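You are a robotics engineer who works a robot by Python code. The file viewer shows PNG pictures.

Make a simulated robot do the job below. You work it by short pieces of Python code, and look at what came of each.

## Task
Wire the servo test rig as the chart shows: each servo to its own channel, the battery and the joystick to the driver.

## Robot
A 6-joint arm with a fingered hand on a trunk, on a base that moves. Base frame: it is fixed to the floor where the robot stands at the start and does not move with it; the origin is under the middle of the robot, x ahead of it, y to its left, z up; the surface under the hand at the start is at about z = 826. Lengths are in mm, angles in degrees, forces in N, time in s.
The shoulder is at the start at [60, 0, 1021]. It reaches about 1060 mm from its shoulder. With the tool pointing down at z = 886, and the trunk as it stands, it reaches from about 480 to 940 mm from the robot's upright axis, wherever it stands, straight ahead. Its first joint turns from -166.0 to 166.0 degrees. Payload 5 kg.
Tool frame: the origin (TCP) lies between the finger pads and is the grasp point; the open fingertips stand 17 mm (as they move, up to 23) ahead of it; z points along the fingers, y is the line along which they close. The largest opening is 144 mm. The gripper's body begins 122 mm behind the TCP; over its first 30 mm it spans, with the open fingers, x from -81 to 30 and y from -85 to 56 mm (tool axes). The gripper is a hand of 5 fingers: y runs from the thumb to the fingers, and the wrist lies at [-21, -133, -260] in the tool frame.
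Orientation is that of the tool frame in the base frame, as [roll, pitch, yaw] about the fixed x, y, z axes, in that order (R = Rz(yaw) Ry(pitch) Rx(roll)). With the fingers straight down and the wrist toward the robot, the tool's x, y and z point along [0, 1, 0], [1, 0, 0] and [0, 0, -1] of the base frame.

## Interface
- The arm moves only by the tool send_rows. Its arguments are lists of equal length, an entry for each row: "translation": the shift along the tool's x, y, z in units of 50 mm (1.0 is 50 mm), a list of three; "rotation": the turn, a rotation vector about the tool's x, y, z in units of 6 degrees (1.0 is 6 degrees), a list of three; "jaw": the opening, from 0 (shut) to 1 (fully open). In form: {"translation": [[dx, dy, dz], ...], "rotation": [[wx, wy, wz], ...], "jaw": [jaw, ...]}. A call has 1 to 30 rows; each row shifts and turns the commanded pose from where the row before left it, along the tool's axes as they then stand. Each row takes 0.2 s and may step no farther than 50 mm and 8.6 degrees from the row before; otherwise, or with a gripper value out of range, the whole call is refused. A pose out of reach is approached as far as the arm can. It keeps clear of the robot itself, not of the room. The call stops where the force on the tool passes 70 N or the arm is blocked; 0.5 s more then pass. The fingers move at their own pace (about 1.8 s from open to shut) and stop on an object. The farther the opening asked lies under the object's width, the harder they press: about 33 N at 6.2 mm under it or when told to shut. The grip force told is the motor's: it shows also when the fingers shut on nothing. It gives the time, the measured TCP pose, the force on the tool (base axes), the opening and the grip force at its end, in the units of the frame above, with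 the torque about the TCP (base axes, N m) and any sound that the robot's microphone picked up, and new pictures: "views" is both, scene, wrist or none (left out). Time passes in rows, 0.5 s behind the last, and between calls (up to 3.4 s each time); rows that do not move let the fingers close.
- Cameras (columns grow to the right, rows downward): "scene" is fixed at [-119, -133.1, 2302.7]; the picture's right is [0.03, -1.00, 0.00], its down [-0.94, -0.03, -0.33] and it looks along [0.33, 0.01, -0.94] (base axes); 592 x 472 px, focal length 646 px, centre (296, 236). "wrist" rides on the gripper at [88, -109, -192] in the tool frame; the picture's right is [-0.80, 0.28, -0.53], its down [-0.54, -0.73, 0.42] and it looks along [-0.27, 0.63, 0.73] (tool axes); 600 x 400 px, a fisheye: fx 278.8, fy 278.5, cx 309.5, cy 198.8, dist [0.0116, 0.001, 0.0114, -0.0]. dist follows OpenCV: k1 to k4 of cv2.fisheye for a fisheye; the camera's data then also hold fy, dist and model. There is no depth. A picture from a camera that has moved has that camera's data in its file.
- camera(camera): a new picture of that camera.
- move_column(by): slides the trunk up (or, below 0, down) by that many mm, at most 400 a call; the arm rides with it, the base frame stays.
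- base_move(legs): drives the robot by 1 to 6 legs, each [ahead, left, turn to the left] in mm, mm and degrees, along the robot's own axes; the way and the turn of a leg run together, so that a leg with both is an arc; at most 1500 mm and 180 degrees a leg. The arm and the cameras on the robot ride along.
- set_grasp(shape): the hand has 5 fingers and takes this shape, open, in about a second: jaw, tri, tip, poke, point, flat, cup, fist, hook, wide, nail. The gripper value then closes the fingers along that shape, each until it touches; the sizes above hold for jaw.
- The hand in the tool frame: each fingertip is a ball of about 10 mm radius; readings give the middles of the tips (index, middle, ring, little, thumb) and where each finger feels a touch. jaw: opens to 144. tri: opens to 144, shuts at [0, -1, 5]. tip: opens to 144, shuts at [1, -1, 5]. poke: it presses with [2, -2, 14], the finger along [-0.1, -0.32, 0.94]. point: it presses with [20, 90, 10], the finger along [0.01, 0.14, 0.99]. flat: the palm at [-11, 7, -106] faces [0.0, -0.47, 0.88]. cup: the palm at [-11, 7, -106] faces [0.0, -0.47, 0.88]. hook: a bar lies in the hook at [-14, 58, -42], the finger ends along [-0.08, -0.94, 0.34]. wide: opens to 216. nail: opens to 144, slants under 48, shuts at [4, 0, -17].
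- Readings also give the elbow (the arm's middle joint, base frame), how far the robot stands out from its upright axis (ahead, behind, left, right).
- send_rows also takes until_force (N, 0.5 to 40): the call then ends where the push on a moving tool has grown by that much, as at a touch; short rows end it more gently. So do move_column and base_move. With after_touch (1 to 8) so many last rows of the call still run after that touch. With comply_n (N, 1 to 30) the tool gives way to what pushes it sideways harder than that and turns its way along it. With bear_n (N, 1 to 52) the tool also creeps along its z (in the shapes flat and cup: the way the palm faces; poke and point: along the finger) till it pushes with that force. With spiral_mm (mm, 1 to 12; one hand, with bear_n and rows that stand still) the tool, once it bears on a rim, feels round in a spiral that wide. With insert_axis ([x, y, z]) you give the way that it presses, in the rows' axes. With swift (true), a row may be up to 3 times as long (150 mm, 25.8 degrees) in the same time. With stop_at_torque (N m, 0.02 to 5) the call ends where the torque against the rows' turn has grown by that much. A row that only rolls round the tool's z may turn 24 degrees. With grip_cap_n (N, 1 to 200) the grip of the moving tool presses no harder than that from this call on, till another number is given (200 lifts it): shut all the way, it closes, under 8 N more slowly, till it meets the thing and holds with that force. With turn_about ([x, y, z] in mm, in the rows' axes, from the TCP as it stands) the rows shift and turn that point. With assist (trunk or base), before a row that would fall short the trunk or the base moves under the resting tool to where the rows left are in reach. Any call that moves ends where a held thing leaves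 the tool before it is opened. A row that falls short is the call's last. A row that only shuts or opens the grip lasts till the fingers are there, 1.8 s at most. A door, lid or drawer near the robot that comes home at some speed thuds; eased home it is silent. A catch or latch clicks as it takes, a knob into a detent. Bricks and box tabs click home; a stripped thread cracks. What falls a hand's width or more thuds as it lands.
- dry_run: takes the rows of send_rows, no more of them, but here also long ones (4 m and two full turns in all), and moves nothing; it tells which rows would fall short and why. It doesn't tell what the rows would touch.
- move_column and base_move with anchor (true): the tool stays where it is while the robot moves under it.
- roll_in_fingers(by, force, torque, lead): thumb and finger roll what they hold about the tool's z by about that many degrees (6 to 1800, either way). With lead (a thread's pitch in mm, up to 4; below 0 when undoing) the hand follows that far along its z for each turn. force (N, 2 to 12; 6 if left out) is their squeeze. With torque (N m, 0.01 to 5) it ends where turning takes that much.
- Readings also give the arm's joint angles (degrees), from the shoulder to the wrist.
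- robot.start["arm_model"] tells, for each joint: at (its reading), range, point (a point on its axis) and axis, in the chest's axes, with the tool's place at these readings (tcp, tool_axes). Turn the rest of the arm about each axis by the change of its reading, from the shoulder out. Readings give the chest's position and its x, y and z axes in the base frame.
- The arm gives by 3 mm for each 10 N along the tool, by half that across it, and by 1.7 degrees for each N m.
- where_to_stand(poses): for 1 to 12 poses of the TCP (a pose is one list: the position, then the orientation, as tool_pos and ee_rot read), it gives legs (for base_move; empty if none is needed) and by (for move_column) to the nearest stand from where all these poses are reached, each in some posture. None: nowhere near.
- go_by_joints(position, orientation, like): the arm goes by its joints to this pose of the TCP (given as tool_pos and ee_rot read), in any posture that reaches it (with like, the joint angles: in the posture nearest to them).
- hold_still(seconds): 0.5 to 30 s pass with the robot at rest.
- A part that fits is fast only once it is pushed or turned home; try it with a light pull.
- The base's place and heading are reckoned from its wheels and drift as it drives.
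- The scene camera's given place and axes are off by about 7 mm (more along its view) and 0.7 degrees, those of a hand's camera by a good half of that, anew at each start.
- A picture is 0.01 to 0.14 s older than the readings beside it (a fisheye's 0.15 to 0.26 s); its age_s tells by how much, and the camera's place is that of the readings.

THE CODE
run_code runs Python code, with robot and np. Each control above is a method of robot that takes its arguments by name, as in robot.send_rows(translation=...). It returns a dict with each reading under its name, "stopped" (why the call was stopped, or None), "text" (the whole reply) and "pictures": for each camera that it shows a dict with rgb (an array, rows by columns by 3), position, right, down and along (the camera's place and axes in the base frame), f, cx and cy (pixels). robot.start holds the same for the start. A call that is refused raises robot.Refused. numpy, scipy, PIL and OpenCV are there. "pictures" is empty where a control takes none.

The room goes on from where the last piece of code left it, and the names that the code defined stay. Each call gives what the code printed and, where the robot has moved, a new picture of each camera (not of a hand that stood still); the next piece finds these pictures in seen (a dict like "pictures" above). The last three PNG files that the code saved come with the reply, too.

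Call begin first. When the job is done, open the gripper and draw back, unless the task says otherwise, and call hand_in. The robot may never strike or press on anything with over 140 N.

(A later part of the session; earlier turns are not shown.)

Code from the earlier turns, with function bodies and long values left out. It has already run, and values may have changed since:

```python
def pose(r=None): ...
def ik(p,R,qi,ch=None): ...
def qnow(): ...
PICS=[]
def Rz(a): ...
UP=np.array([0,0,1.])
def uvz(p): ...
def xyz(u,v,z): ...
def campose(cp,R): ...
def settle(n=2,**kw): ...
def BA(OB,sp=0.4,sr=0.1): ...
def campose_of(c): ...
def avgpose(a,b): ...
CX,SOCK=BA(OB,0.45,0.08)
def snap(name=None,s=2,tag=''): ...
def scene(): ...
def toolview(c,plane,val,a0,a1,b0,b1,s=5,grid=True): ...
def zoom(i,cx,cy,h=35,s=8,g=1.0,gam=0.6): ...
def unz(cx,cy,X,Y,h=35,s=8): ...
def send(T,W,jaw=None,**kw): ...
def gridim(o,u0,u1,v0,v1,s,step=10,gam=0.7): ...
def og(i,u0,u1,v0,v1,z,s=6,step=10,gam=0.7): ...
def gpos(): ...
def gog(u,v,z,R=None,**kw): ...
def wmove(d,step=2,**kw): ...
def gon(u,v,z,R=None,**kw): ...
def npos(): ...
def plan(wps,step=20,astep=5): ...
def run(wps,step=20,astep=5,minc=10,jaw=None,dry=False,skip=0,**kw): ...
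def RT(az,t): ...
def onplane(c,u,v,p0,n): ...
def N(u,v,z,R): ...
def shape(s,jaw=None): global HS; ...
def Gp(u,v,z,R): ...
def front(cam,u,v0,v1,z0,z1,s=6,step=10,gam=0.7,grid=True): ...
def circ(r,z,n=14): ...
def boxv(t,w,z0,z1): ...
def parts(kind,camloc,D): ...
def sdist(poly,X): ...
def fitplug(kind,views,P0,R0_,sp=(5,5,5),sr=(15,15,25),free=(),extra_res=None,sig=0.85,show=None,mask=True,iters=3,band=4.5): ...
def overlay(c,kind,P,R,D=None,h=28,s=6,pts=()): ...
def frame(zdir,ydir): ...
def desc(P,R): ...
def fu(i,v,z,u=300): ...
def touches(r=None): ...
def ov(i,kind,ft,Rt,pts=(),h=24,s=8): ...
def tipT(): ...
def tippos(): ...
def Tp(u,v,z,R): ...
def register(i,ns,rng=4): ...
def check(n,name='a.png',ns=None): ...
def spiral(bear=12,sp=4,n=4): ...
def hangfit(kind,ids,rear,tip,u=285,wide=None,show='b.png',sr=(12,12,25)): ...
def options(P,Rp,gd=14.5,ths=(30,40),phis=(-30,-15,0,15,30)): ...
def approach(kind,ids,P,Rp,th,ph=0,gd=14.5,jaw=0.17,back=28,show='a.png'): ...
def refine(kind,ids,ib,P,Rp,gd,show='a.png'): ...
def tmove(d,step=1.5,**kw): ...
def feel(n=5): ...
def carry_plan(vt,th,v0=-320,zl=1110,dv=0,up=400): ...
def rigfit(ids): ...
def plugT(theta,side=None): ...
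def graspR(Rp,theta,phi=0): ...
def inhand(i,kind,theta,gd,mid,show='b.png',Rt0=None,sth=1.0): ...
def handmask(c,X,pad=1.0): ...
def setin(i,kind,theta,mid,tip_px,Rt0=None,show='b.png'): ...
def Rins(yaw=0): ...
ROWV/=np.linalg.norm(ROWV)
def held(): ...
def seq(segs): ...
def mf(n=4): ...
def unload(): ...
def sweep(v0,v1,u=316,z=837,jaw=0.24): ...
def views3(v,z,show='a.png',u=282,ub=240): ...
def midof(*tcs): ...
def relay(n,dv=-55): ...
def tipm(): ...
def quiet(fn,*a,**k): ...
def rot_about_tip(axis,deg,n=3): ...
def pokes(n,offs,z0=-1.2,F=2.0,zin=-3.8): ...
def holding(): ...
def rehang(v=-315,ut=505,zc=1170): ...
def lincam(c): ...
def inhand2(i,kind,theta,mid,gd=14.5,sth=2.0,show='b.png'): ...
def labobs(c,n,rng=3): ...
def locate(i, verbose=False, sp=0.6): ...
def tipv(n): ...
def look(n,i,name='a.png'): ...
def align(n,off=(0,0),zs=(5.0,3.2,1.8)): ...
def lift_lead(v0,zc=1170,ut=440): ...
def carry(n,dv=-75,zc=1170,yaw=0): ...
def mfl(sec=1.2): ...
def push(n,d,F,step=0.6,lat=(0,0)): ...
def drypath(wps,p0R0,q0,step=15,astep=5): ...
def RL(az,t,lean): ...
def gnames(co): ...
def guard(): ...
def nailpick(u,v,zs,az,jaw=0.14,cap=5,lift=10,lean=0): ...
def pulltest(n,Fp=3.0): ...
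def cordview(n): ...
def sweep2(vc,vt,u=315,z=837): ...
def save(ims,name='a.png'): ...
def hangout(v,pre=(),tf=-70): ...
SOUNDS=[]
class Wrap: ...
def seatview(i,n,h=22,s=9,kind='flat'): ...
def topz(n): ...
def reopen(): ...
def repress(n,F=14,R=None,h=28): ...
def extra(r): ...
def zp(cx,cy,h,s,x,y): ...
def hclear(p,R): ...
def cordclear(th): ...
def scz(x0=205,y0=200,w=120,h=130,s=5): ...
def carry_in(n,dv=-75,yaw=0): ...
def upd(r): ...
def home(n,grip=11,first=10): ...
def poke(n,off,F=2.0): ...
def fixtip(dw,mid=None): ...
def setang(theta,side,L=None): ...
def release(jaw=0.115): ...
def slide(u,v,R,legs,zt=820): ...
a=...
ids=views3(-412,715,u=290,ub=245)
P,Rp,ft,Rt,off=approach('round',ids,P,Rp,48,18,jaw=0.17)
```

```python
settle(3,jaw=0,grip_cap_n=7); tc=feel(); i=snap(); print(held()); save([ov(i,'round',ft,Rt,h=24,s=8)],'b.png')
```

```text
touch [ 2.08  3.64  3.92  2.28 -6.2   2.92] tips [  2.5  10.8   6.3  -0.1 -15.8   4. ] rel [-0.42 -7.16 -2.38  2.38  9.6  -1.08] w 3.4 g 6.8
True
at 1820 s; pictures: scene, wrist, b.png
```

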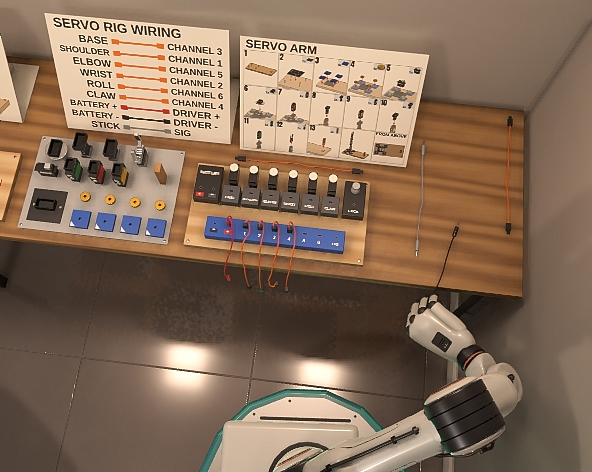

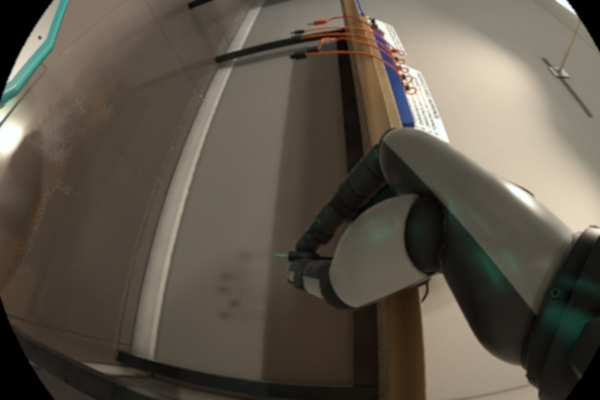

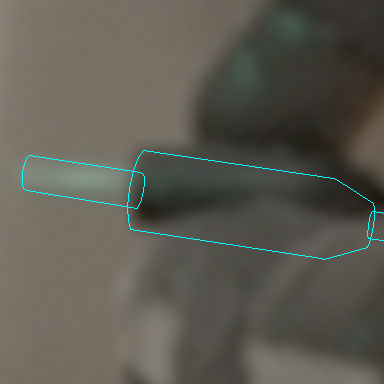

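```python
nT=np.array([0.62,0,-0.78]); settle(4,jaw=0.15); ia=snap(); tmove(nT*2.2+[0,-0.5,0]); settle(3); ib=snap()
settle(3,jaw=0,grip_cap_n=7); tc=feel(); i=snap(); print(held()); save([zoom(k,294,257,24,8) for k in (ia,ib,i)],'b.png')
```

```text
touch [ 1.34  3.    5.26  0.16 -6.9   5.18] tips [  1.7   9.1   5.5   0.4 -15.4   4. ] rel [-0.36 -6.1  -0.24 -0.24  8.5   1.18] w 6.1 g 7.1
True
at 1828 s; pictures: scene, wrist, b.png
```

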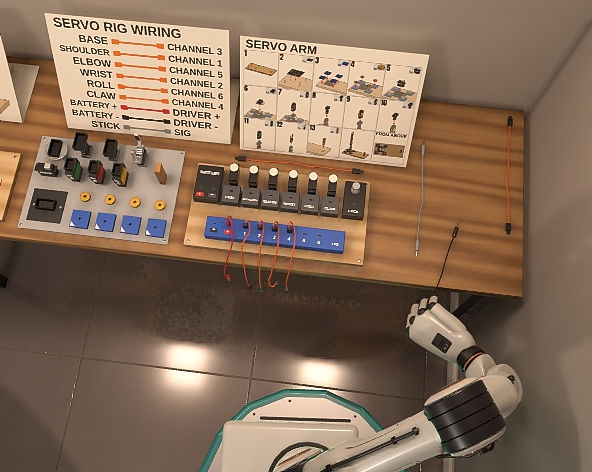

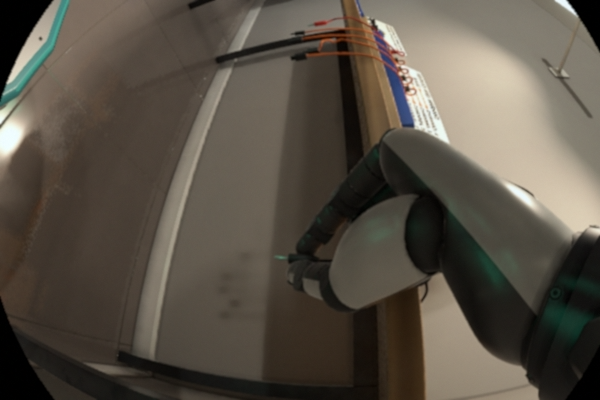

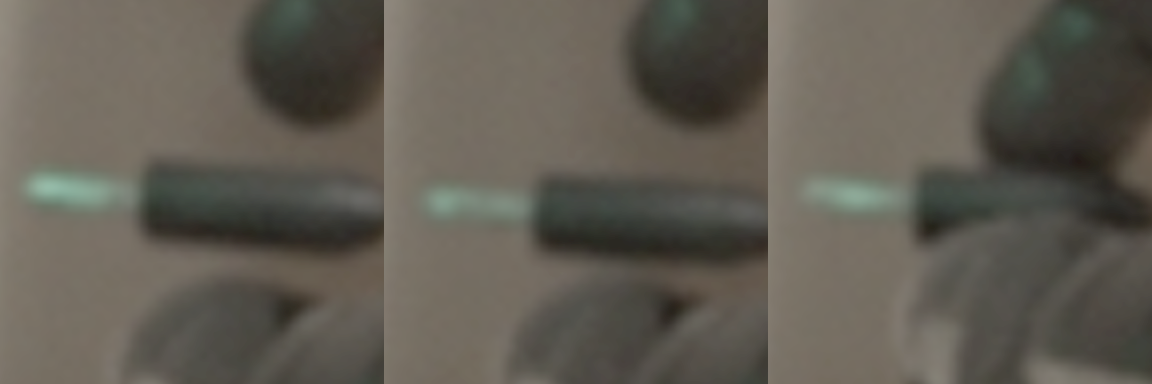

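```python
v0=-392
ok=seq([([Gp(262,-400,750,RT(170,-44)),Gp(262,-395,820,RT(180,-38)),Gp(275,v0,885,RT(180,-36))],dict(step=12,astep=3,minc=3))]); settle(2); tc2=feel(); i=snap()
inhand2(i,'round',51,np.mean([tc[0].mean(0),tc2[0].mean(0)],0),gd=15.3,sth=3)
for yaw in (0,-10,-25):
    s_=SOCK['D-']; p,R=Tp(s_[0],s_[1],s_[2]-10,Rins(yaw)); q,e=ik(p,R,np.array([-10,10,0,125,-80,-50,20.])); print(yaw,q.round(),round(e,1),uvz(R[:,1]))
```

```text
touch [ 0.9   3.94  4.76  0.26 -5.78  5.86] tips [  2.3  11.1   6.2  -0.6 -15.6   3.9] rel [-1.4  -7.16 -1.44  0.86  9.82  1.96] w 5.5 g 6.7
in hand: theta 48.1 side -8.7 gd 13.4 wide [0.1  0.99 0.11] tip [20.54 -5.   22.23] err 11.3
0 [-13.  12.   0. 132. -41. -42. -13.] 0.0 [-0.02  0.99  0.15]
-10 [-19.  11.   0. 134. -18. -35. -28.] 0.0 [0.15 0.98 0.15]
-25 [-29.  11.   0. 133.  27. -34. -58.] 0.0 [0.4  0.9  0.15]
at 1836 s; pictures: scene, wrist, b.png
```

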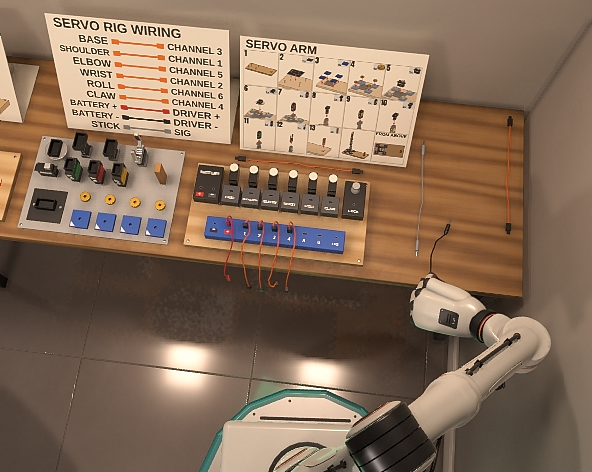

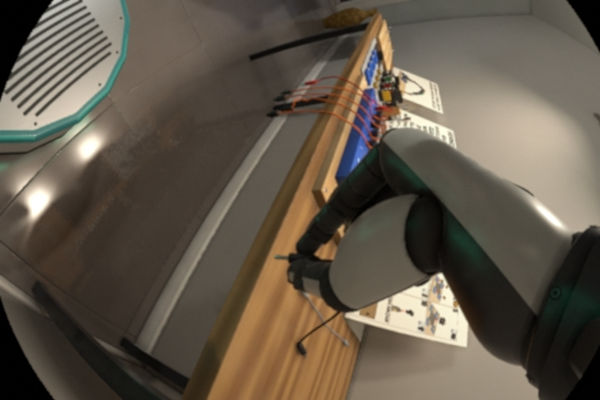

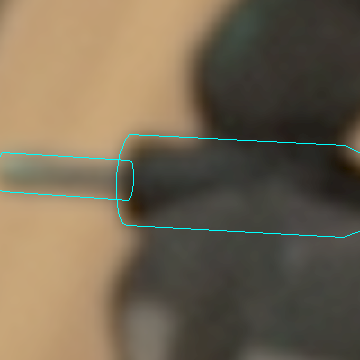

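```python
ok=lift_lead(v0,1160,420); print(ok,gpos())
wps=[Gp(350,-300,1160,RT(180,-22)),Gp(300,-150,1160,RT(180,-18)),Gp(290,125,1160,RT(180,-18)),Gp(255,128,1120,RT(180,-15)),Gp(255,128,935,RT(180,-18)),Gp(272,125,915,RT(180,-22))]
run(wps,dry=True)
if ok: ok=seq([(wps,dict(step=22,astep=4))]); settle(3); tc2=feel(8); i=snap(); inhand2(i,'round',48,tc2[0].mean(0),gd=13.4,sth=3)
```

```text
True [ 420.29 -392.32 1161.04]
44 E 0.0 dq 6.0 {'table': (93, 1, 43), 'rwall': (50, 18, 0), 'bwall': (365, 14, 0), 'chart': (344, 0, 0), 'rig': (177, 1, 43), 'kit': (84, 0, 43)}
[[  42.   28.   54.  -92. -125.   97.]
 [  36.    7.   82. -100. -115.   92.]
 [  22.   -6.   95. -107. -104.   99.]
 [   2.   -9.   99. -117.  -88.  108.]
 [ -17.   -5.   94. -128.  -74.  120.]
 [ -19.   -8.  113. -128.  -59.  107.]
 [ -19.   -3.  126. -119.  -39.   80.]] [ -19.   -2.  127. -116.  -36.   74.]
touch [ 0.29  3.95  6.21  0.17 -6.16  6.24] tips [  1.72  11.45   6.97  -0.6  -15.6    3.9 ] rel [-1.44 -7.5  -0.76  0.77  9.44  2.34] w 3.1 g 7.0
in hand: theta 42.4 side -5.8 gd 14.6 wide [0.06 0.99 0.08] tip [19.27 -3.33 26.03] err 26.0
at 1861 s; pictures: scene, wrist, b.png
```

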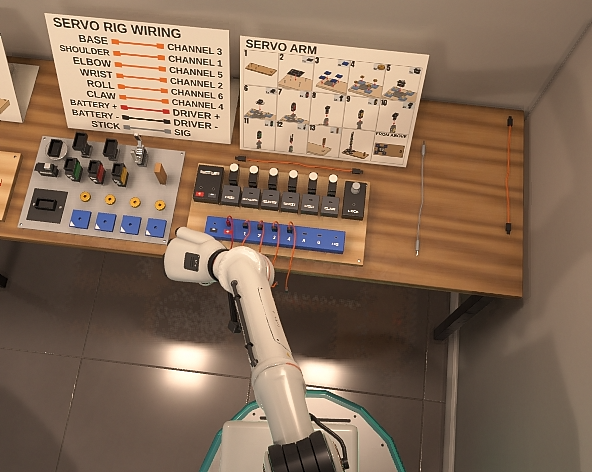

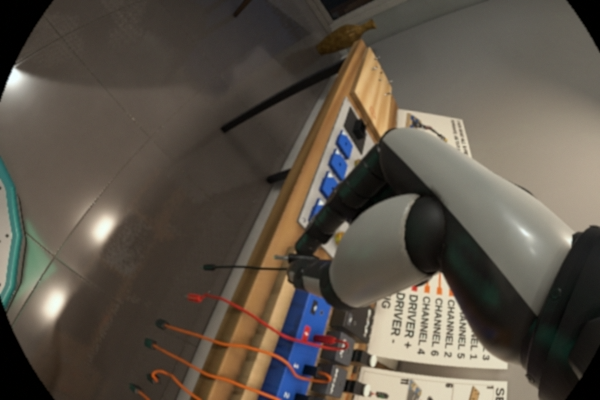

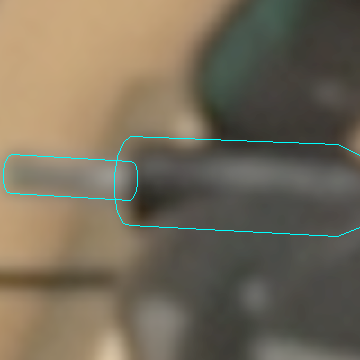

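```python
def alongray(s):
    c=PICS[-1]; p,R=c['pose']; cam=R.T@(c['position']-p); d=tipT()-cam; d/=np.linalg.norm(d); p,R=pose(); fixtip(uvz(R@d)*s); return uvz(R@d)
alongray(-1.5)
s_=SOCK['D-']; Ri=Rins(-10)
ok=seq([([Gp(345,s_[1]+2,912,RT(172,-35)),Tp(s_[0],s_[1]-4,s_[2]+14,Ri),Tp(s_[0],s_[1],s_[2]+6,Ri)],dict(step=14,astep=5,minc=-5))]); settle(2)
a=poke('D-',(0,0),F=1.5); look('D-',a[2]); print(touches())
```

```text
theta 46.4 side -6.1 gd 14.0 tip [19.69 -3.97 24.74]
Traceback (most recent call last):
  File "code231", line 5, in <module>
    ok=seq([([Gp(345,s_[1]+2,912,RT(172,-35)),Tp(s_[0],s_[1]-4,s_[2]+14,Ri),Tp(s_[0],s_[1],s_[2]+6,Ri)],dict(step=14,astep=5,minc=-5))]); settle(2)
  File "code83", line 24, in seq
    r=run(wps,**kw)
  File "code37", line 9, in run
    if E.max()>1 or min(v[0] for v in cl.values())<minc or dq>25: raise RuntimeError(f'run: E {E.max():.1f} dq {dq:.0f} {cl} {Q[E.argmax()]}')
                                                                  ^^^^^^^^^^^^^^^^^^^^^^^^^^^^^^^^^^^^^^^^^^^^^^^^^^^^^^^^^^^^^^^^^^^^^^^^^^^^
RuntimeError: run: E 0.0 dq 29 {'table': (66, 1, 9), 'rwall': (424, 21, 0), 'bwall': (428, 0, 8), 'chart': (231, 0, 9), 'rig': (62, 0, 9), 'kit': (48, 2, 9)} [ -18.48   -1.02    0.    126.85 -115.2   -36.38   73.18]
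at 1861 s; pictures: none, as the robot has not moved
```

```python
Ri=Rins(-4)
wps=[Gp(345,s_[1]+2,912,RT(180,-35)),Tp(s_[0],s_[1]-4,s_[2]+14,Ri),Tp(s_[0],s_[1],s_[2]+6,Ri)]
run(wps,dry=True,step=10,astep=2.5)
ok=seq([(wps,dict(step=10,astep=2.5,minc=-5))]); settle(2)
a=poke('D-',(0,0),F=1.5); look('D-',a[2]); print(touches())
```

```text
15 E 0.0 dq 9.0 {'table': (66, 1, 14), 'rwall': (424, 21, 0), 'bwall': (430, 0, 13), 'chart': (232, 1, 14), 'rig': (63, 1, 14), 'kit': (49, 2, 14)}
[[ -18.   -1.  127. -115.  -36.   73.]
 [ -18.    0.  127. -112.  -33.   66.]
 [ -18.    1.  126. -107.  -30.   57.]
 [ -17.    3.  126. -101.  -28.   47.]
 [ -17.    4.  127.  -88.  -26.   32.]
 [ -16.    5.  129.  -70.  -26.   13.]
 [ -16.    6.  130.  -52.  -28.   -4.]
 [ -16.    8.  131.  -42.  -31.  -13.]] [-16.   8. 131. -42. -31. -13.]
poke (0, 0) -> [ 1.3  -0.23 -2.7 ] 2 F [0.   0.73 0.19] z0 -2.67 
[[1.0, 2.6, 7.5], None, None, None, [-0.2, -6.6, 6.1]]
at 1870 s; pictures: scene, wrist, a.png
```

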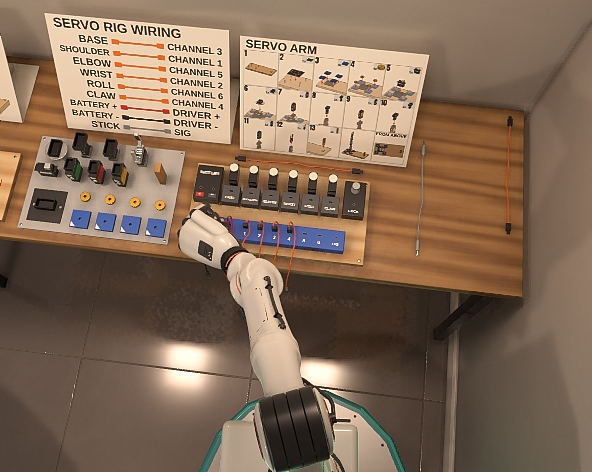

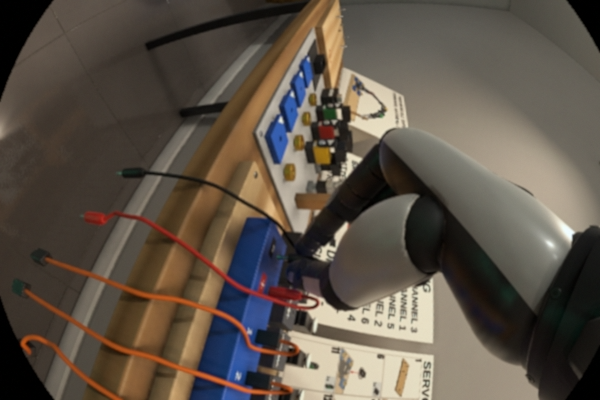

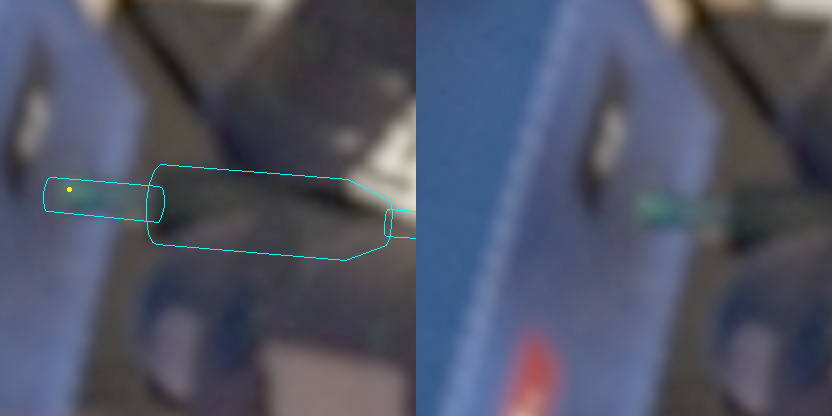

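```python
k0=len(SOUNDS); settle(1,jaw=0,grip_cap_n=11); t,f,i=push('D-',11,12,step=1); look('D-',i); print(SOUNDS[k0:])
```

```text
push 11 12 -> [ 0.2   1.45 -9.2 ] 0 F [-2.31  1.08  9.51] free [-0.1, 3.6, 8.2] [-1.7, -6.3, 5.9]
[]
at 1874 s; pictures: scene, wrist, a.png
```

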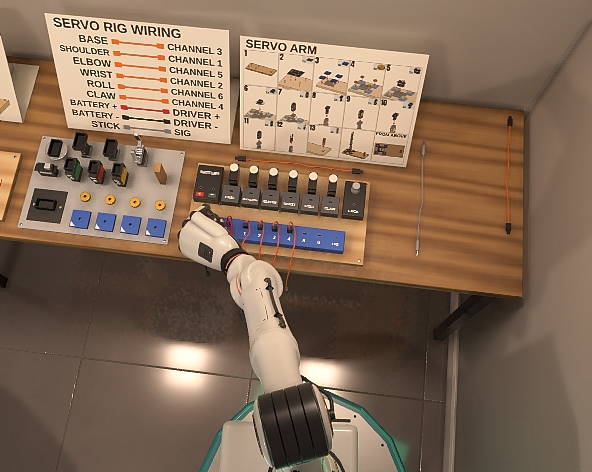

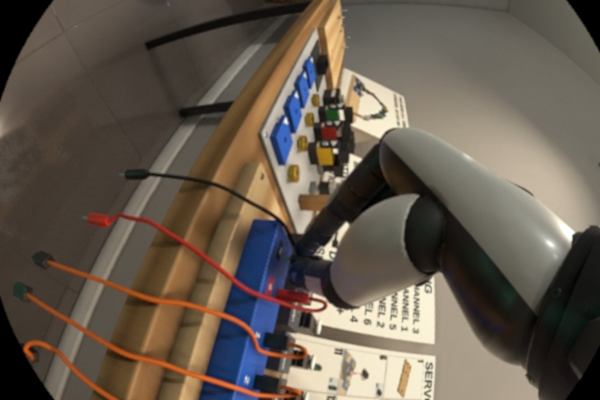

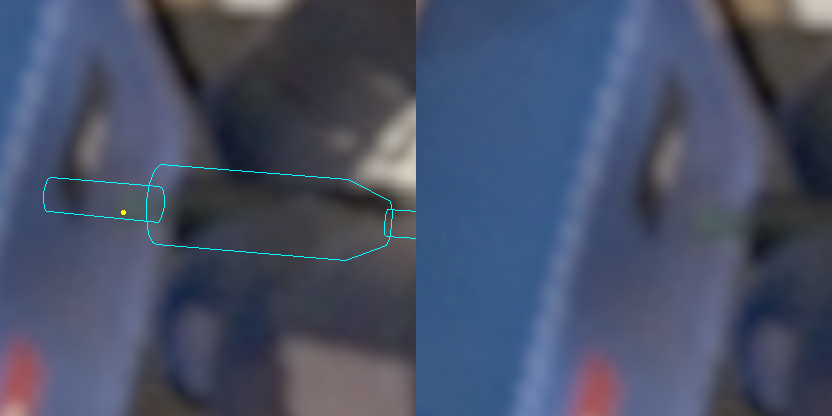

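```python
unload(); settle(4,jaw=0.11); ia=snap()
quiet(wmove,[2.0,0,2.0],step=1); settle(3,jaw=0,grip_cap_n=11); feel(3); print(mf(3)); ib=snap()
for d in (8,3,3):
    t,f,i=push('D-',d,13,step=1)
    if len(SOUNDS)>k0: break
print(SOUNDS[k0:]); save([zoom(k,292,256,24,8) for k in (ia,ib,i)],'a.png')
```

```text
touch [ 2.1   5.2   4.13  0.73 -4.9   4.83] tips [  1.4  12.1   6.   -0.1 -13.3   3.9] rel [ 0.7  -6.9  -1.87  0.83  8.4   0.93] w 4.6 g 10.8
[ 0.16 -0.44  0.56]
push 8 13 -> [ 2.96  0.28 -8.69] 2 F [-0.37 -1.28 10.34] free [1.4, 5.5, 4.5] [0.0, -4.5, 3.6]
push 3 13 -> [  3.64   0.86 -10.15] 0 F [-2.03 -2.01 13.11] free [1.4, 4.9, 4.8] [-1.8, -4.0, 4.0]
push 3 13 -> [  2.79   0.17 -12.55] 0 F [-2.72 -1.81 14.85] free [0.4, 4.5, 5.4] [-2.8, -4.4, 2.8]
[]
at 1891 s; pictures: scene, wrist, a.png
```

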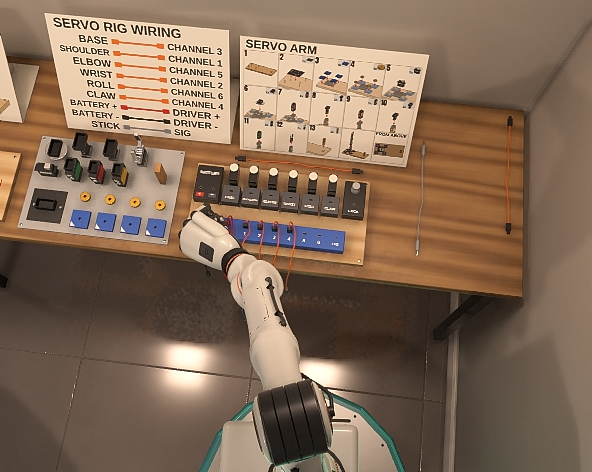

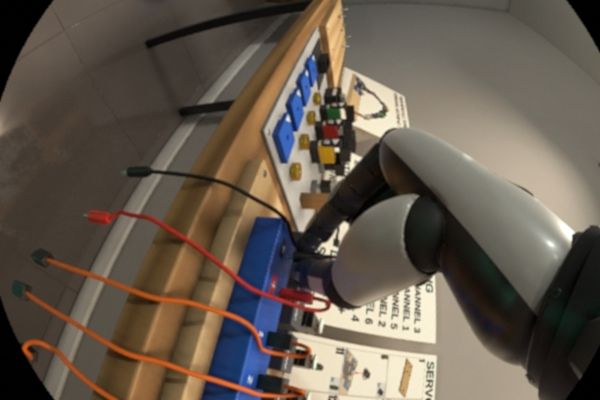

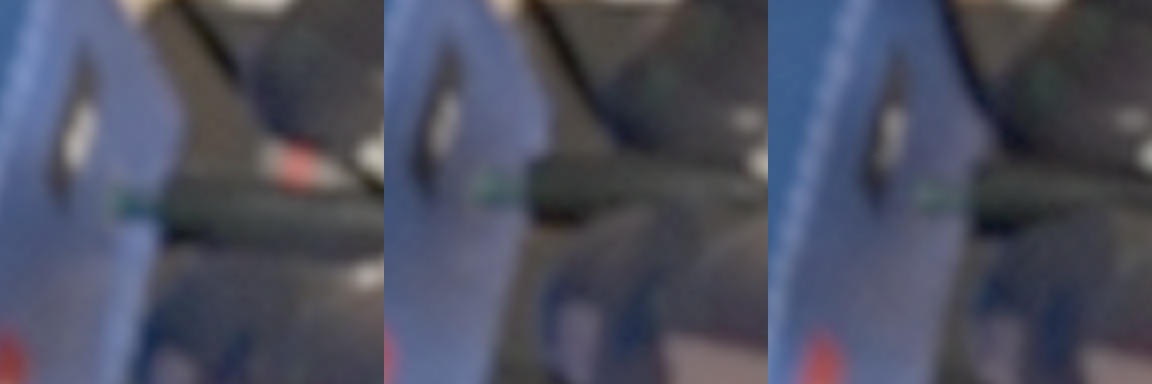

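```python
unload(); settle(4,jaw=0.12); i=snap(); print(mf(3),gpos())
ims=[]
for n in ('D-','D+'):
    Pn,k=seatview(i,n) if False else (xyz(*SOCK[n]),0)
    ims.append(overlay(PICS[i],'round',Pn,frame(-UP,ROWV),h=26,s=9,pts=[Pn]))
save(ims,'a.png')
```

```text
[-1.48  1.56  0.7 ] [387.9  122.06 882.61]
at 1898 s; pictures: scene, wrist, a.png
```

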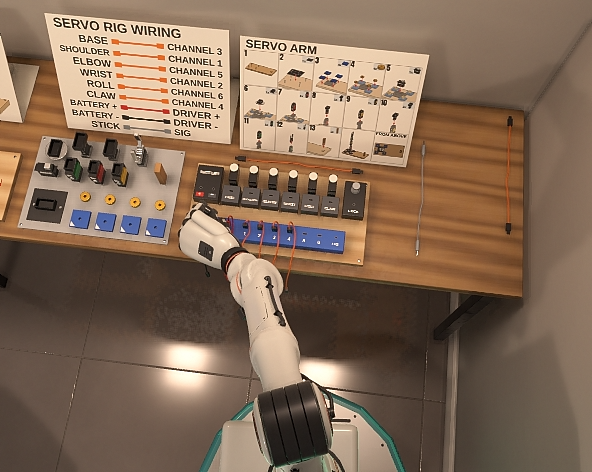

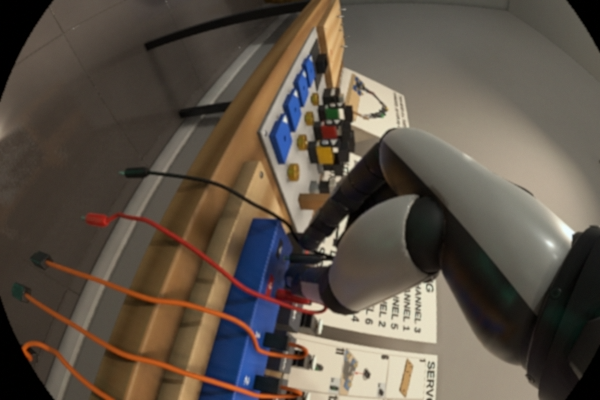

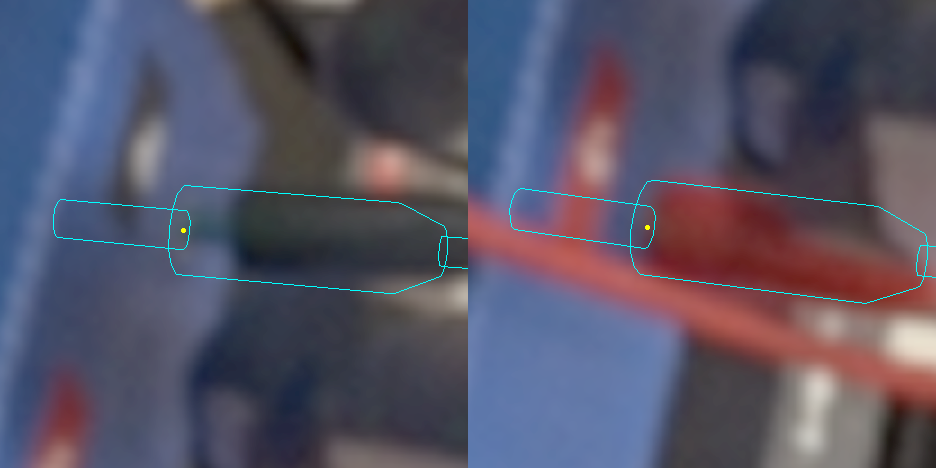

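```python
s_=SOCK['D-']; print(s_,SOCK['D+'],touches())
p,R=pose(); R2=Rz(-26)@R
run([Gp(s_[0]+0.3,s_[1]+0.3,886,Rz(-13)@R),Gp(s_[0]+0.3,s_[1]+0.3,885,R2)],step=3,astep=1.5,minc=-5,until_force=4); settle(3); print(gpos(),mf(3),touches(),qnow().round()); ia=snap()
settle(3,jaw=0,grip_cap_n=11); tc=feel(3); print(mf(3)); ib=snap()
save([zoom(k,292,256,28,8) for k in (ia,ib)],'a.png')
```

```text
[386.52 119.25 863.88] [386.82  85.3  863.95] [None, None, None, None, [-3.6, -32.0, -0.4]]
[385.4  117.64 883.2 ] [-0.09  0.36  0.14] None [-32.  11.   0. 130.  47. -30. -75.]
touch [ 0.97  4.77  6.03  0.13 -5.13  4.8 ] tips [  1.5  11.9   5.8  -0.6 -13.1   3.3] rel [-0.53 -7.13  0.23  0.73  7.97  1.5 ] w 2.3 g 11.0
[0.42 0.57 0.88]
at 1908 s; pictures: scene, wrist, a.png
```

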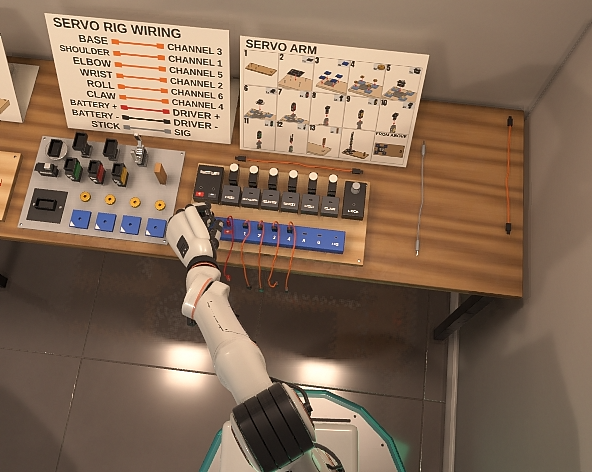

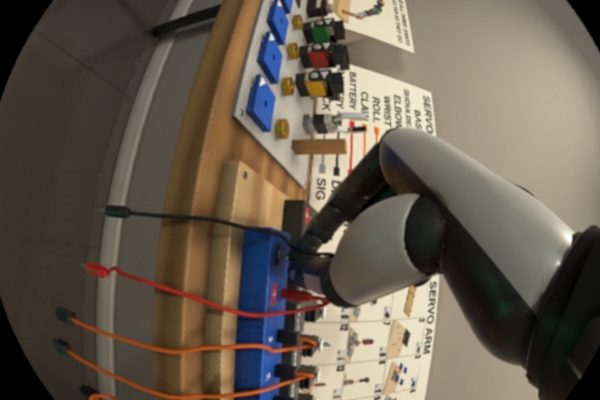

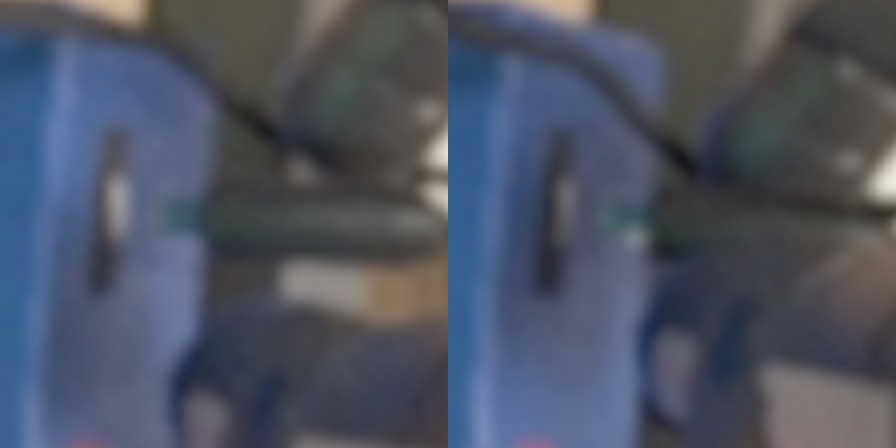

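```python
def pushnull(n,steps,Fmax=16,first=5.0):
    k0=len(SOUNDS); f=mfl(0.5)
    for k in range(steps):
        d=first if k==0 else 1.6
        lat=np.clip(f[:2]*0.3,-0.8,0.8)*(np.abs(f[:2])>0.7)
        r=quiet(wmove,[lat[0],lat[1],-d],step=1.0); f=mfl(0.5); tt=touches() or [None]*5
        print(k,gpos(),f,tt[0],tt[4])
        if len(SOUNDS)>k0 or f[2]>Fmax or not (tt[0] and tt[4]): break
    print(SOUNDS[k0:]); return len(SOUNDS)>k0
ok=pushnull('D-',7); i=snap(); save([zoom(i,292,256,28,8)],'a.png')
```

```text
0 [386.27 118.14 881.  ] [-0.38  0.95  6.47] [1.3, 4.6, 6.0] [0.5, -5.6, 4.6]
1 [386.62 117.78 878.51] [-0.41  1.43  8.14] [0.9, 5.0, 5.5] [0.1, -4.1, 5.3]
2 [387.03 118.82 879.21] [-2.06  0.18  9.79] [1.3, 4.9, 5.9] [-1.1, -4.3, 5.5]
3 [387.82 117.99 878.12] [-1.22  0.67 11.57] [1.0, 4.8, 6.0] [-1.6, -3.7, 4.0]
4 [386.81 119.2  877.82] [-1.44 -1.11 11.91] [0.0, 5.1, 5.8] [-1.5, -4.9, 3.4]
>> heard: snap
5 [385.82 119.9  875.81] [-0.67  0.96  9.97] [0.1, 5.5, 6.5] [-1.0, -5.5, 5.0]
[(1915.6, 'heard: snap')]
at 1916 s; pictures: scene, wrist, a.png
```

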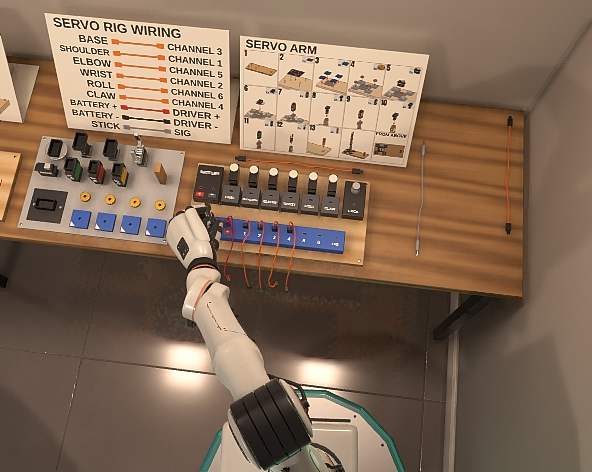

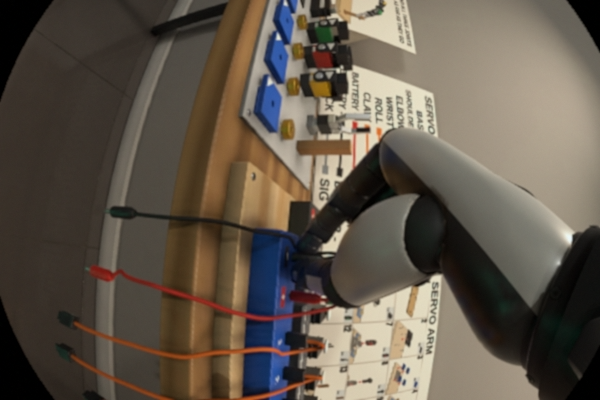

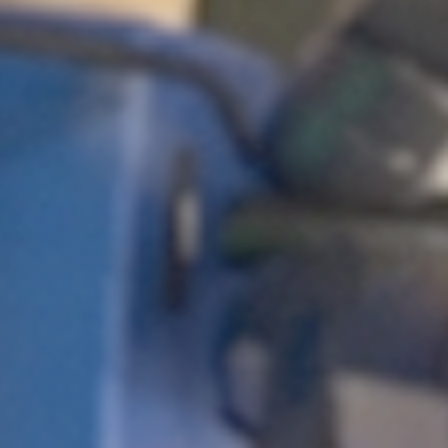

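```python
unload(); settle(4,jaw=0.13)
r=wmove([-3,2,14],step=2,until_force=3); r2=wmove([-25,14,30],step=4,until_force=3); print(r['stopped'],r2['stopped'],mf(3)); 
run([Gp(345,125,905,RT(165,-45))],step=6,astep=2,minc=3); settle(3); i=snap()
ims=[]
for n in ('D-','D+'):
    Pn,k=seatview(i,n); print(k,uvz(Pn)-SOCK[n])
    ims.append(overlay(PICS[i],'round',Pn,frame(-UP,ROWV),h=26,s=9,pts=[Pn]))
save(ims,'a.png'); print(SOUNDS)
```

```text
None None [-0.27  0.14  0.  ]
2 [ 0.01  0.14 -0.29]
2 [ 0.01  0.14 -0.3 ]
[(1558.1, 'heard: snap'), (1711.5, 'heard: snap'), (1915.6, 'heard: snap')]
at 1929 s; pictures: scene, wrist, a.png
```

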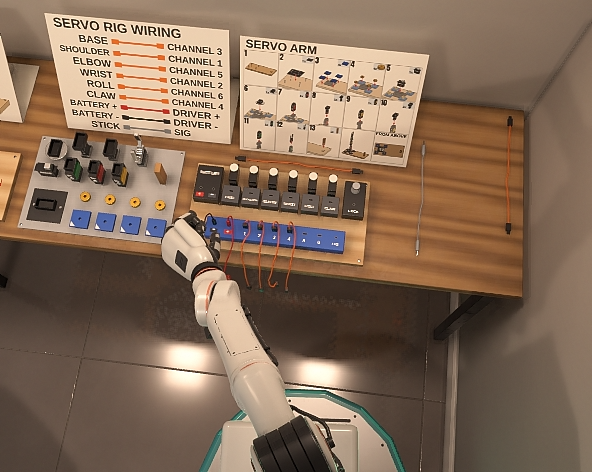

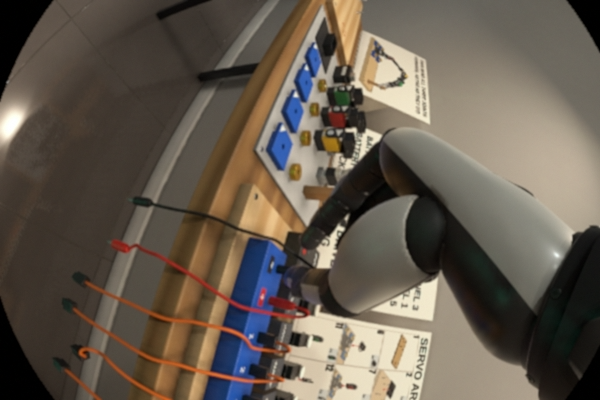

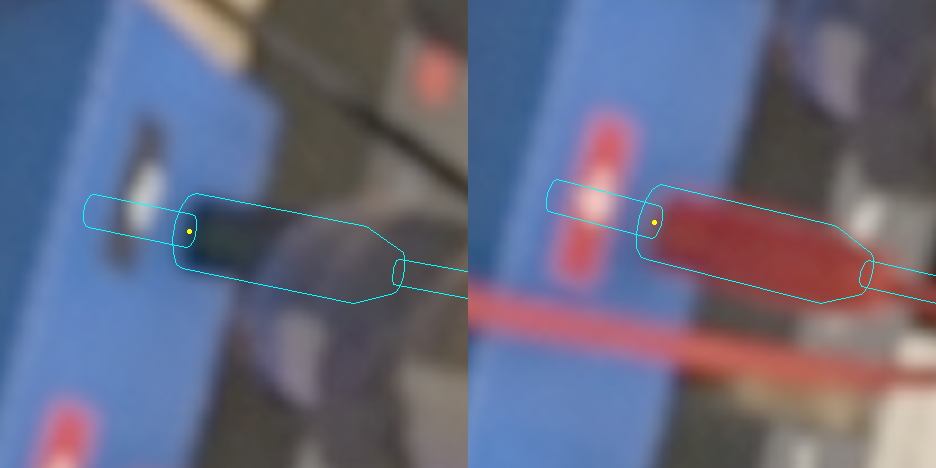

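```python
s_=SOCK['D+']; R=RT(110,15)
wps=[Gp(335,110,955,RT(165,-35)),Gp(345,95,970,RT(170,-10)),Gp(370,88,970,RT(140,10)),Gp(s_[0],s_[1],950,R)]
run(wps,dry=True,step=15,astep=3); run(wps,jaw=0.22,minc=5,step=15,astep=3); settle(3); i=snap()
Pn,k=seatview(i,'D+'); print(k,uvz(Pn)-s_,gpos())
save([overlay(PICS[i],'round',Pn,frame(-UP,ROWV),h=50,s=6)],'a.png')
```

```text
37 E 0.0 dq 70.0 {'table': (75, 1, 0), 'rwall': (416, 21, 4), 'bwall': (357, 16, 25), 'chart': (220, 10, 36), 'rig': (83, 0, 36), 'kit': (45, 2, 0)}
[[ -29.    2.  133.   15.  -13.  -67.]
 [ -20.   -3.  123. -134.  -22.   92.]
 [ -12.    6.  109. -126.  -51.  103.]
 [  -9.   10.  104. -125.  -55.  118.]
 [  -7.   12.  101. -125.  -55.  135.]
 [  -8.   10.  106. -129.  -45.  147.]
 [ -10.    8.  110. -139.  -33.  164.]] [ -10.    8.  110. -139.  -33.  164.]
Traceback (most recent call last):
  File "code239", line 3, in <module>
    run(wps,dry=True,step=15,astep=3); run(wps,jaw=0.22,minc=5,step=15,astep=3); settle(3); i=snap()
                                       ~~~^^^^^^^^^^^^^^^^^^^^^^^^^^^^^^^^^^^^^
  File "code37", line 9, in run
    if E.max()>1 or min(v[0] for v in cl.values())<minc or dq>25: raise RuntimeError(f'run: E {E.max():.1f} dq {dq:.0f} {cl} {Q[E.argmax()]}')
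                                                                  ^^^^^^^^^^^^^^^^^^^^^^^^^^^^^^^^^^^^^^^^^^^^^^^^^^^^^^^^^^^^^^^^^^^^^^^^^^^^
RuntimeError: run: E 0.0 dq 70 {'table': (75, 1, 0), 'rwall': (416, 21, 4), 'bwall': (357, 16, 25), 'chart': (220, 10, 36), 'rig': (83, 0, 36), 'kit': (45, 2, 0)} [  -7.25   12.4     0.    101.23 -124.92  -55.48  134.82]
at 1929 s; pictures: none, as the robot has not moved
```

```python
wps=[Gp(338,115,925,RT(186,-45)),Gp(345,100,965,RT(186,-18)),Gp(360,92,970,RT(160,5)),Gp(375,88,965,RT(130,15)),Gp(s_[0],s_[1],950,R)]
run(wps,dry=True,step=12,astep=3); run(wps,jaw=0.22,minc=5,step=12,astep=3); settle(3); i=snap()
Pn,k=seatview(i,'D+'); print(k,uvz(Pn)-s_,gpos())
save([overlay(PICS[i],'round',Pn,frame(-UP,ROWV),h=50,s=6)],'a.png')
```

```text
47 E 0.0 dq 22.0 {'table': (75, 1, 0), 'rwall': (423, 21, 7), 'bwall': (354, 16, 37), 'chart': (220, 10, 46), 'rig': (83, 0, 46), 'kit': (45, 2, 0)}
[[ -29.    2.  133.   15.  -13.  -67.]
 [ -16.   -1.  133.  -76.  -30.   12.]
 [ -11.    5.  114. -116.  -51.   73.]
 [  -9.   11.  103. -120.  -62.  101.]
 [  -7.   16.   96. -121.  -67.  123.]
 [  -6.   14.  101. -122.  -57.  136.]
 [  -7.   10.  107. -129.  -43.  150.]] [ -10.    8.  110. -139.  -33.  164.]
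8 [-1.01  0.08  0.33] [386.11  85.96 950.05]
at 1941 s; pictures: scene, wrist, a.png
```

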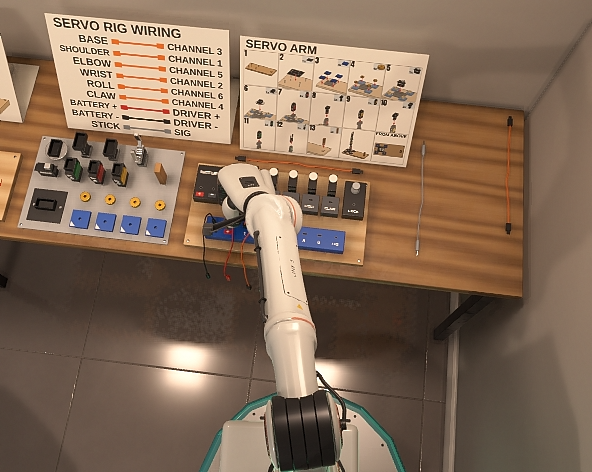

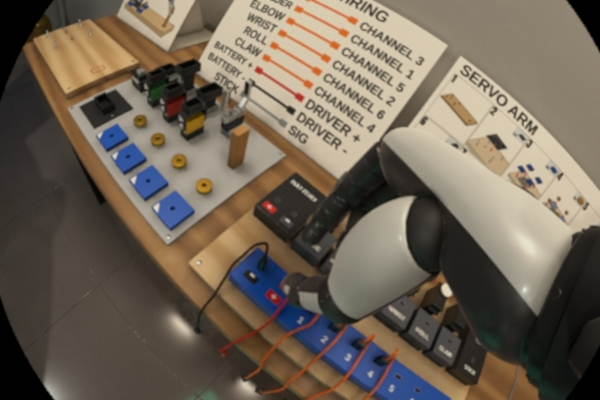

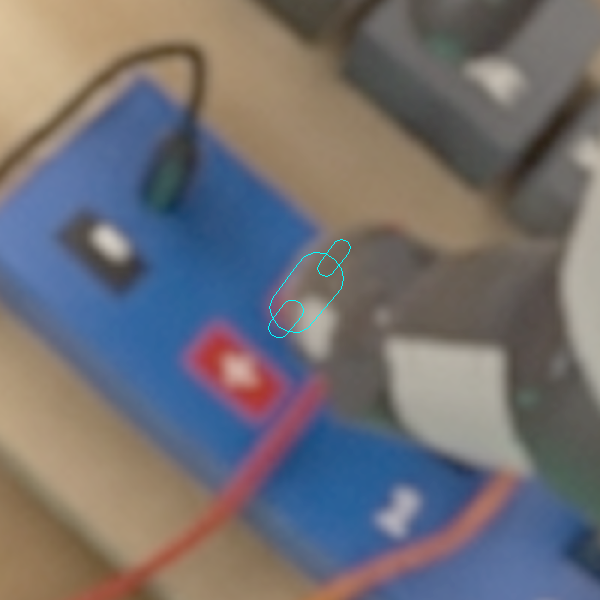

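```python
tgt=uvz(Pn); R=pose()[1]
r=run([Gp(tgt[0],tgt[1],905,R)],step=5,minc=-5,until_force=2.5); settle(2); ia=snap(); Pn,k=seatview(ia,'D+'); tgt=uvz(Pn)
e=np.array([tgt[0],tgt[1],883.5])-gpos(); wmove(e,step=2,until_force=2.5); settle(2); ib=snap(); print(tgt,gpos(),mf(3),touches())
save([overlay(PICS[k],'round',Pn,frame(-UP,ROWV),h=36,s=7) for k in (ia,ib)],'a.png')
```

```text
[386.39  86.12 865.6 ] [388.38  83.15 881.85] [0.06 0.12 0.64] None
at 1948 s; pictures: scene, wrist, a.png
```

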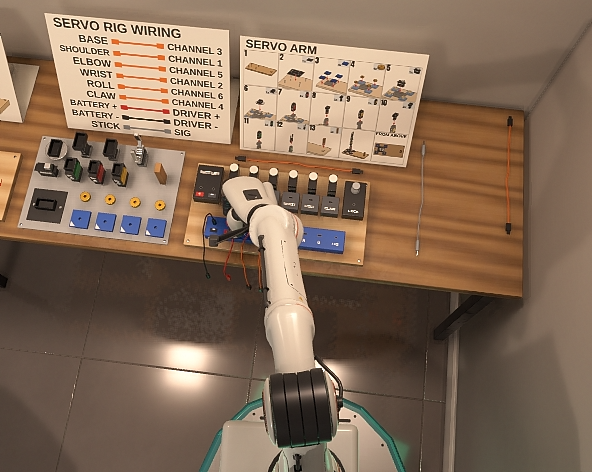

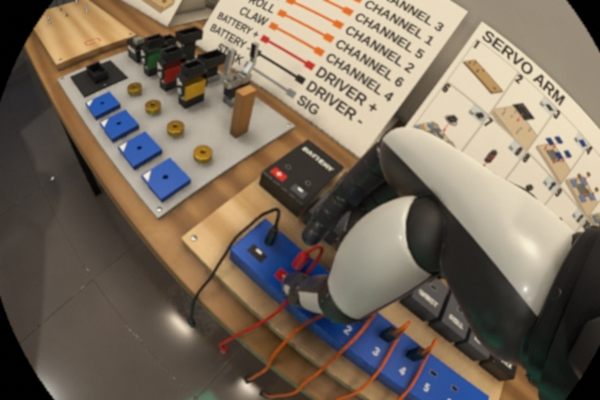

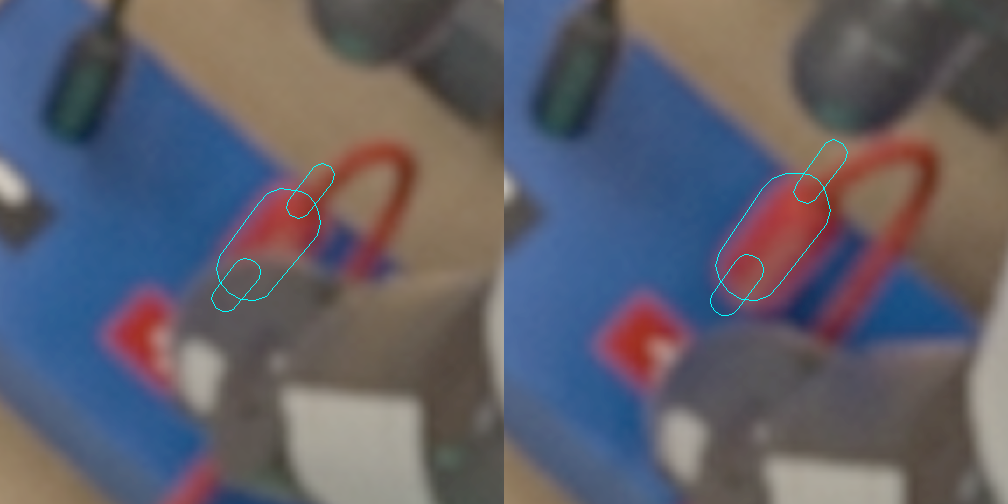

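```python
print(qnow().round())
for it in range(3):
    i=snap(); Pn,k=seatview(i,'D+'); p,R=PICS[i]['pose']; e=uvz(Pn)+[0,0,19.5]-uvz(p+R@np.array([1.0,-0.4,5.0])); print(k,e)
    if np.linalg.norm(e)<0.9: break
    quiet(wmove,e*0.8,step=1,until_force=3); settle(2)
save([overlay(PICS[i],'round',Pn,frame(-UP,ROWV),h=36,s=7)],'a.png'); print(mf(3),touches())
```

```text
[  -9.   14.    0.  115. -126.  -25.  145.]
8 [-1.65  1.68  1.34]
6 [0.77 0.15 0.97]
6 [ 0.01 -0.56 -0.05]
[0.1  0.2  0.02] None
at 1953 s; pictures: scene, wrist, a.png
```

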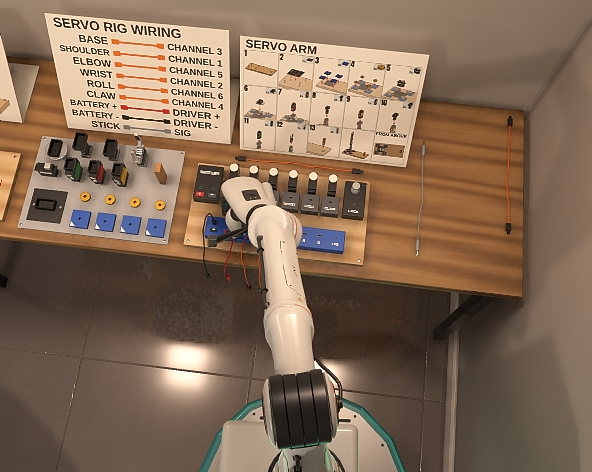

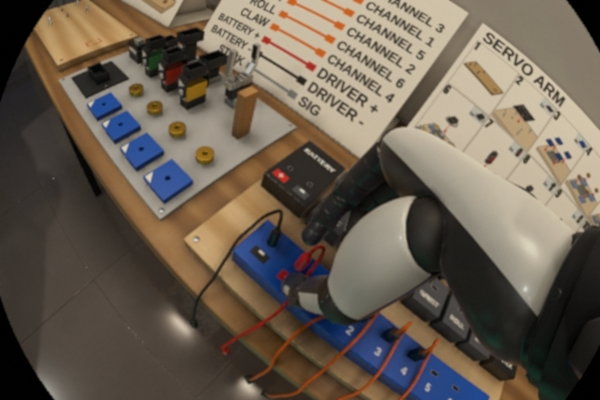

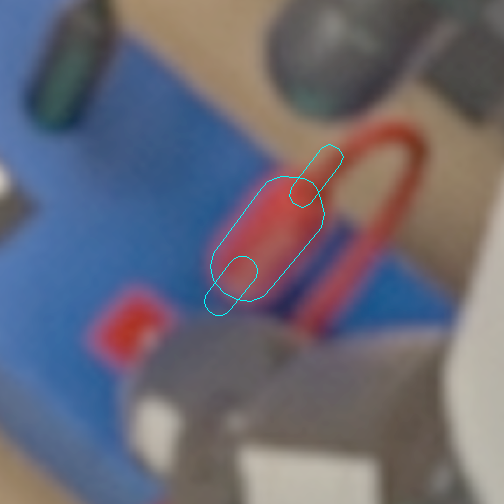

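```python
settle(3,jaw=0.09,grip_cap_n=7); print(mf(2),touches())
settle(3,jaw=0.0,grip_cap_n=7); tc=feel(3); print(mf(2))
if tc is not None and held():
    settle(1,jaw=0,grip_cap_n=13); ok=pushnull('D+',7,Fmax=15,first=3.0)
i=snap(); save([zoom(i,296,256,30,8)],'a.png')
```

```text
[-0.26  0.54  0.3 ] [[-0.1, 3.7, 6.4], None, None, None, [0.3, -6.5, 3.9]]
touch [ 1.03  4.    5.33  0.   -6.07  4.13] tips [  2.1  11.    5.2   0.6 -14.9   3.8] rel [-1.07 -7.    0.13 -0.6   8.83  0.33] w 7.5 g 7.3
[ 0.09 -0.54 -0.25]
0 [385.6   85.22 881.75] [-0.41  1.39  3.57] [0.7, 3.9, 5.1] [-0.2, -6.7, 4.0]
>> heard: snap
1 [385.88  86.55 881.85] [-1.16 -0.21  6.97] [-0.1, 4.1, 5.4] [-0.1, -6.3, 3.9]
[(1962.6, 'heard: snap')]
at 1963 s; pictures: scene, wrist, a.png
```

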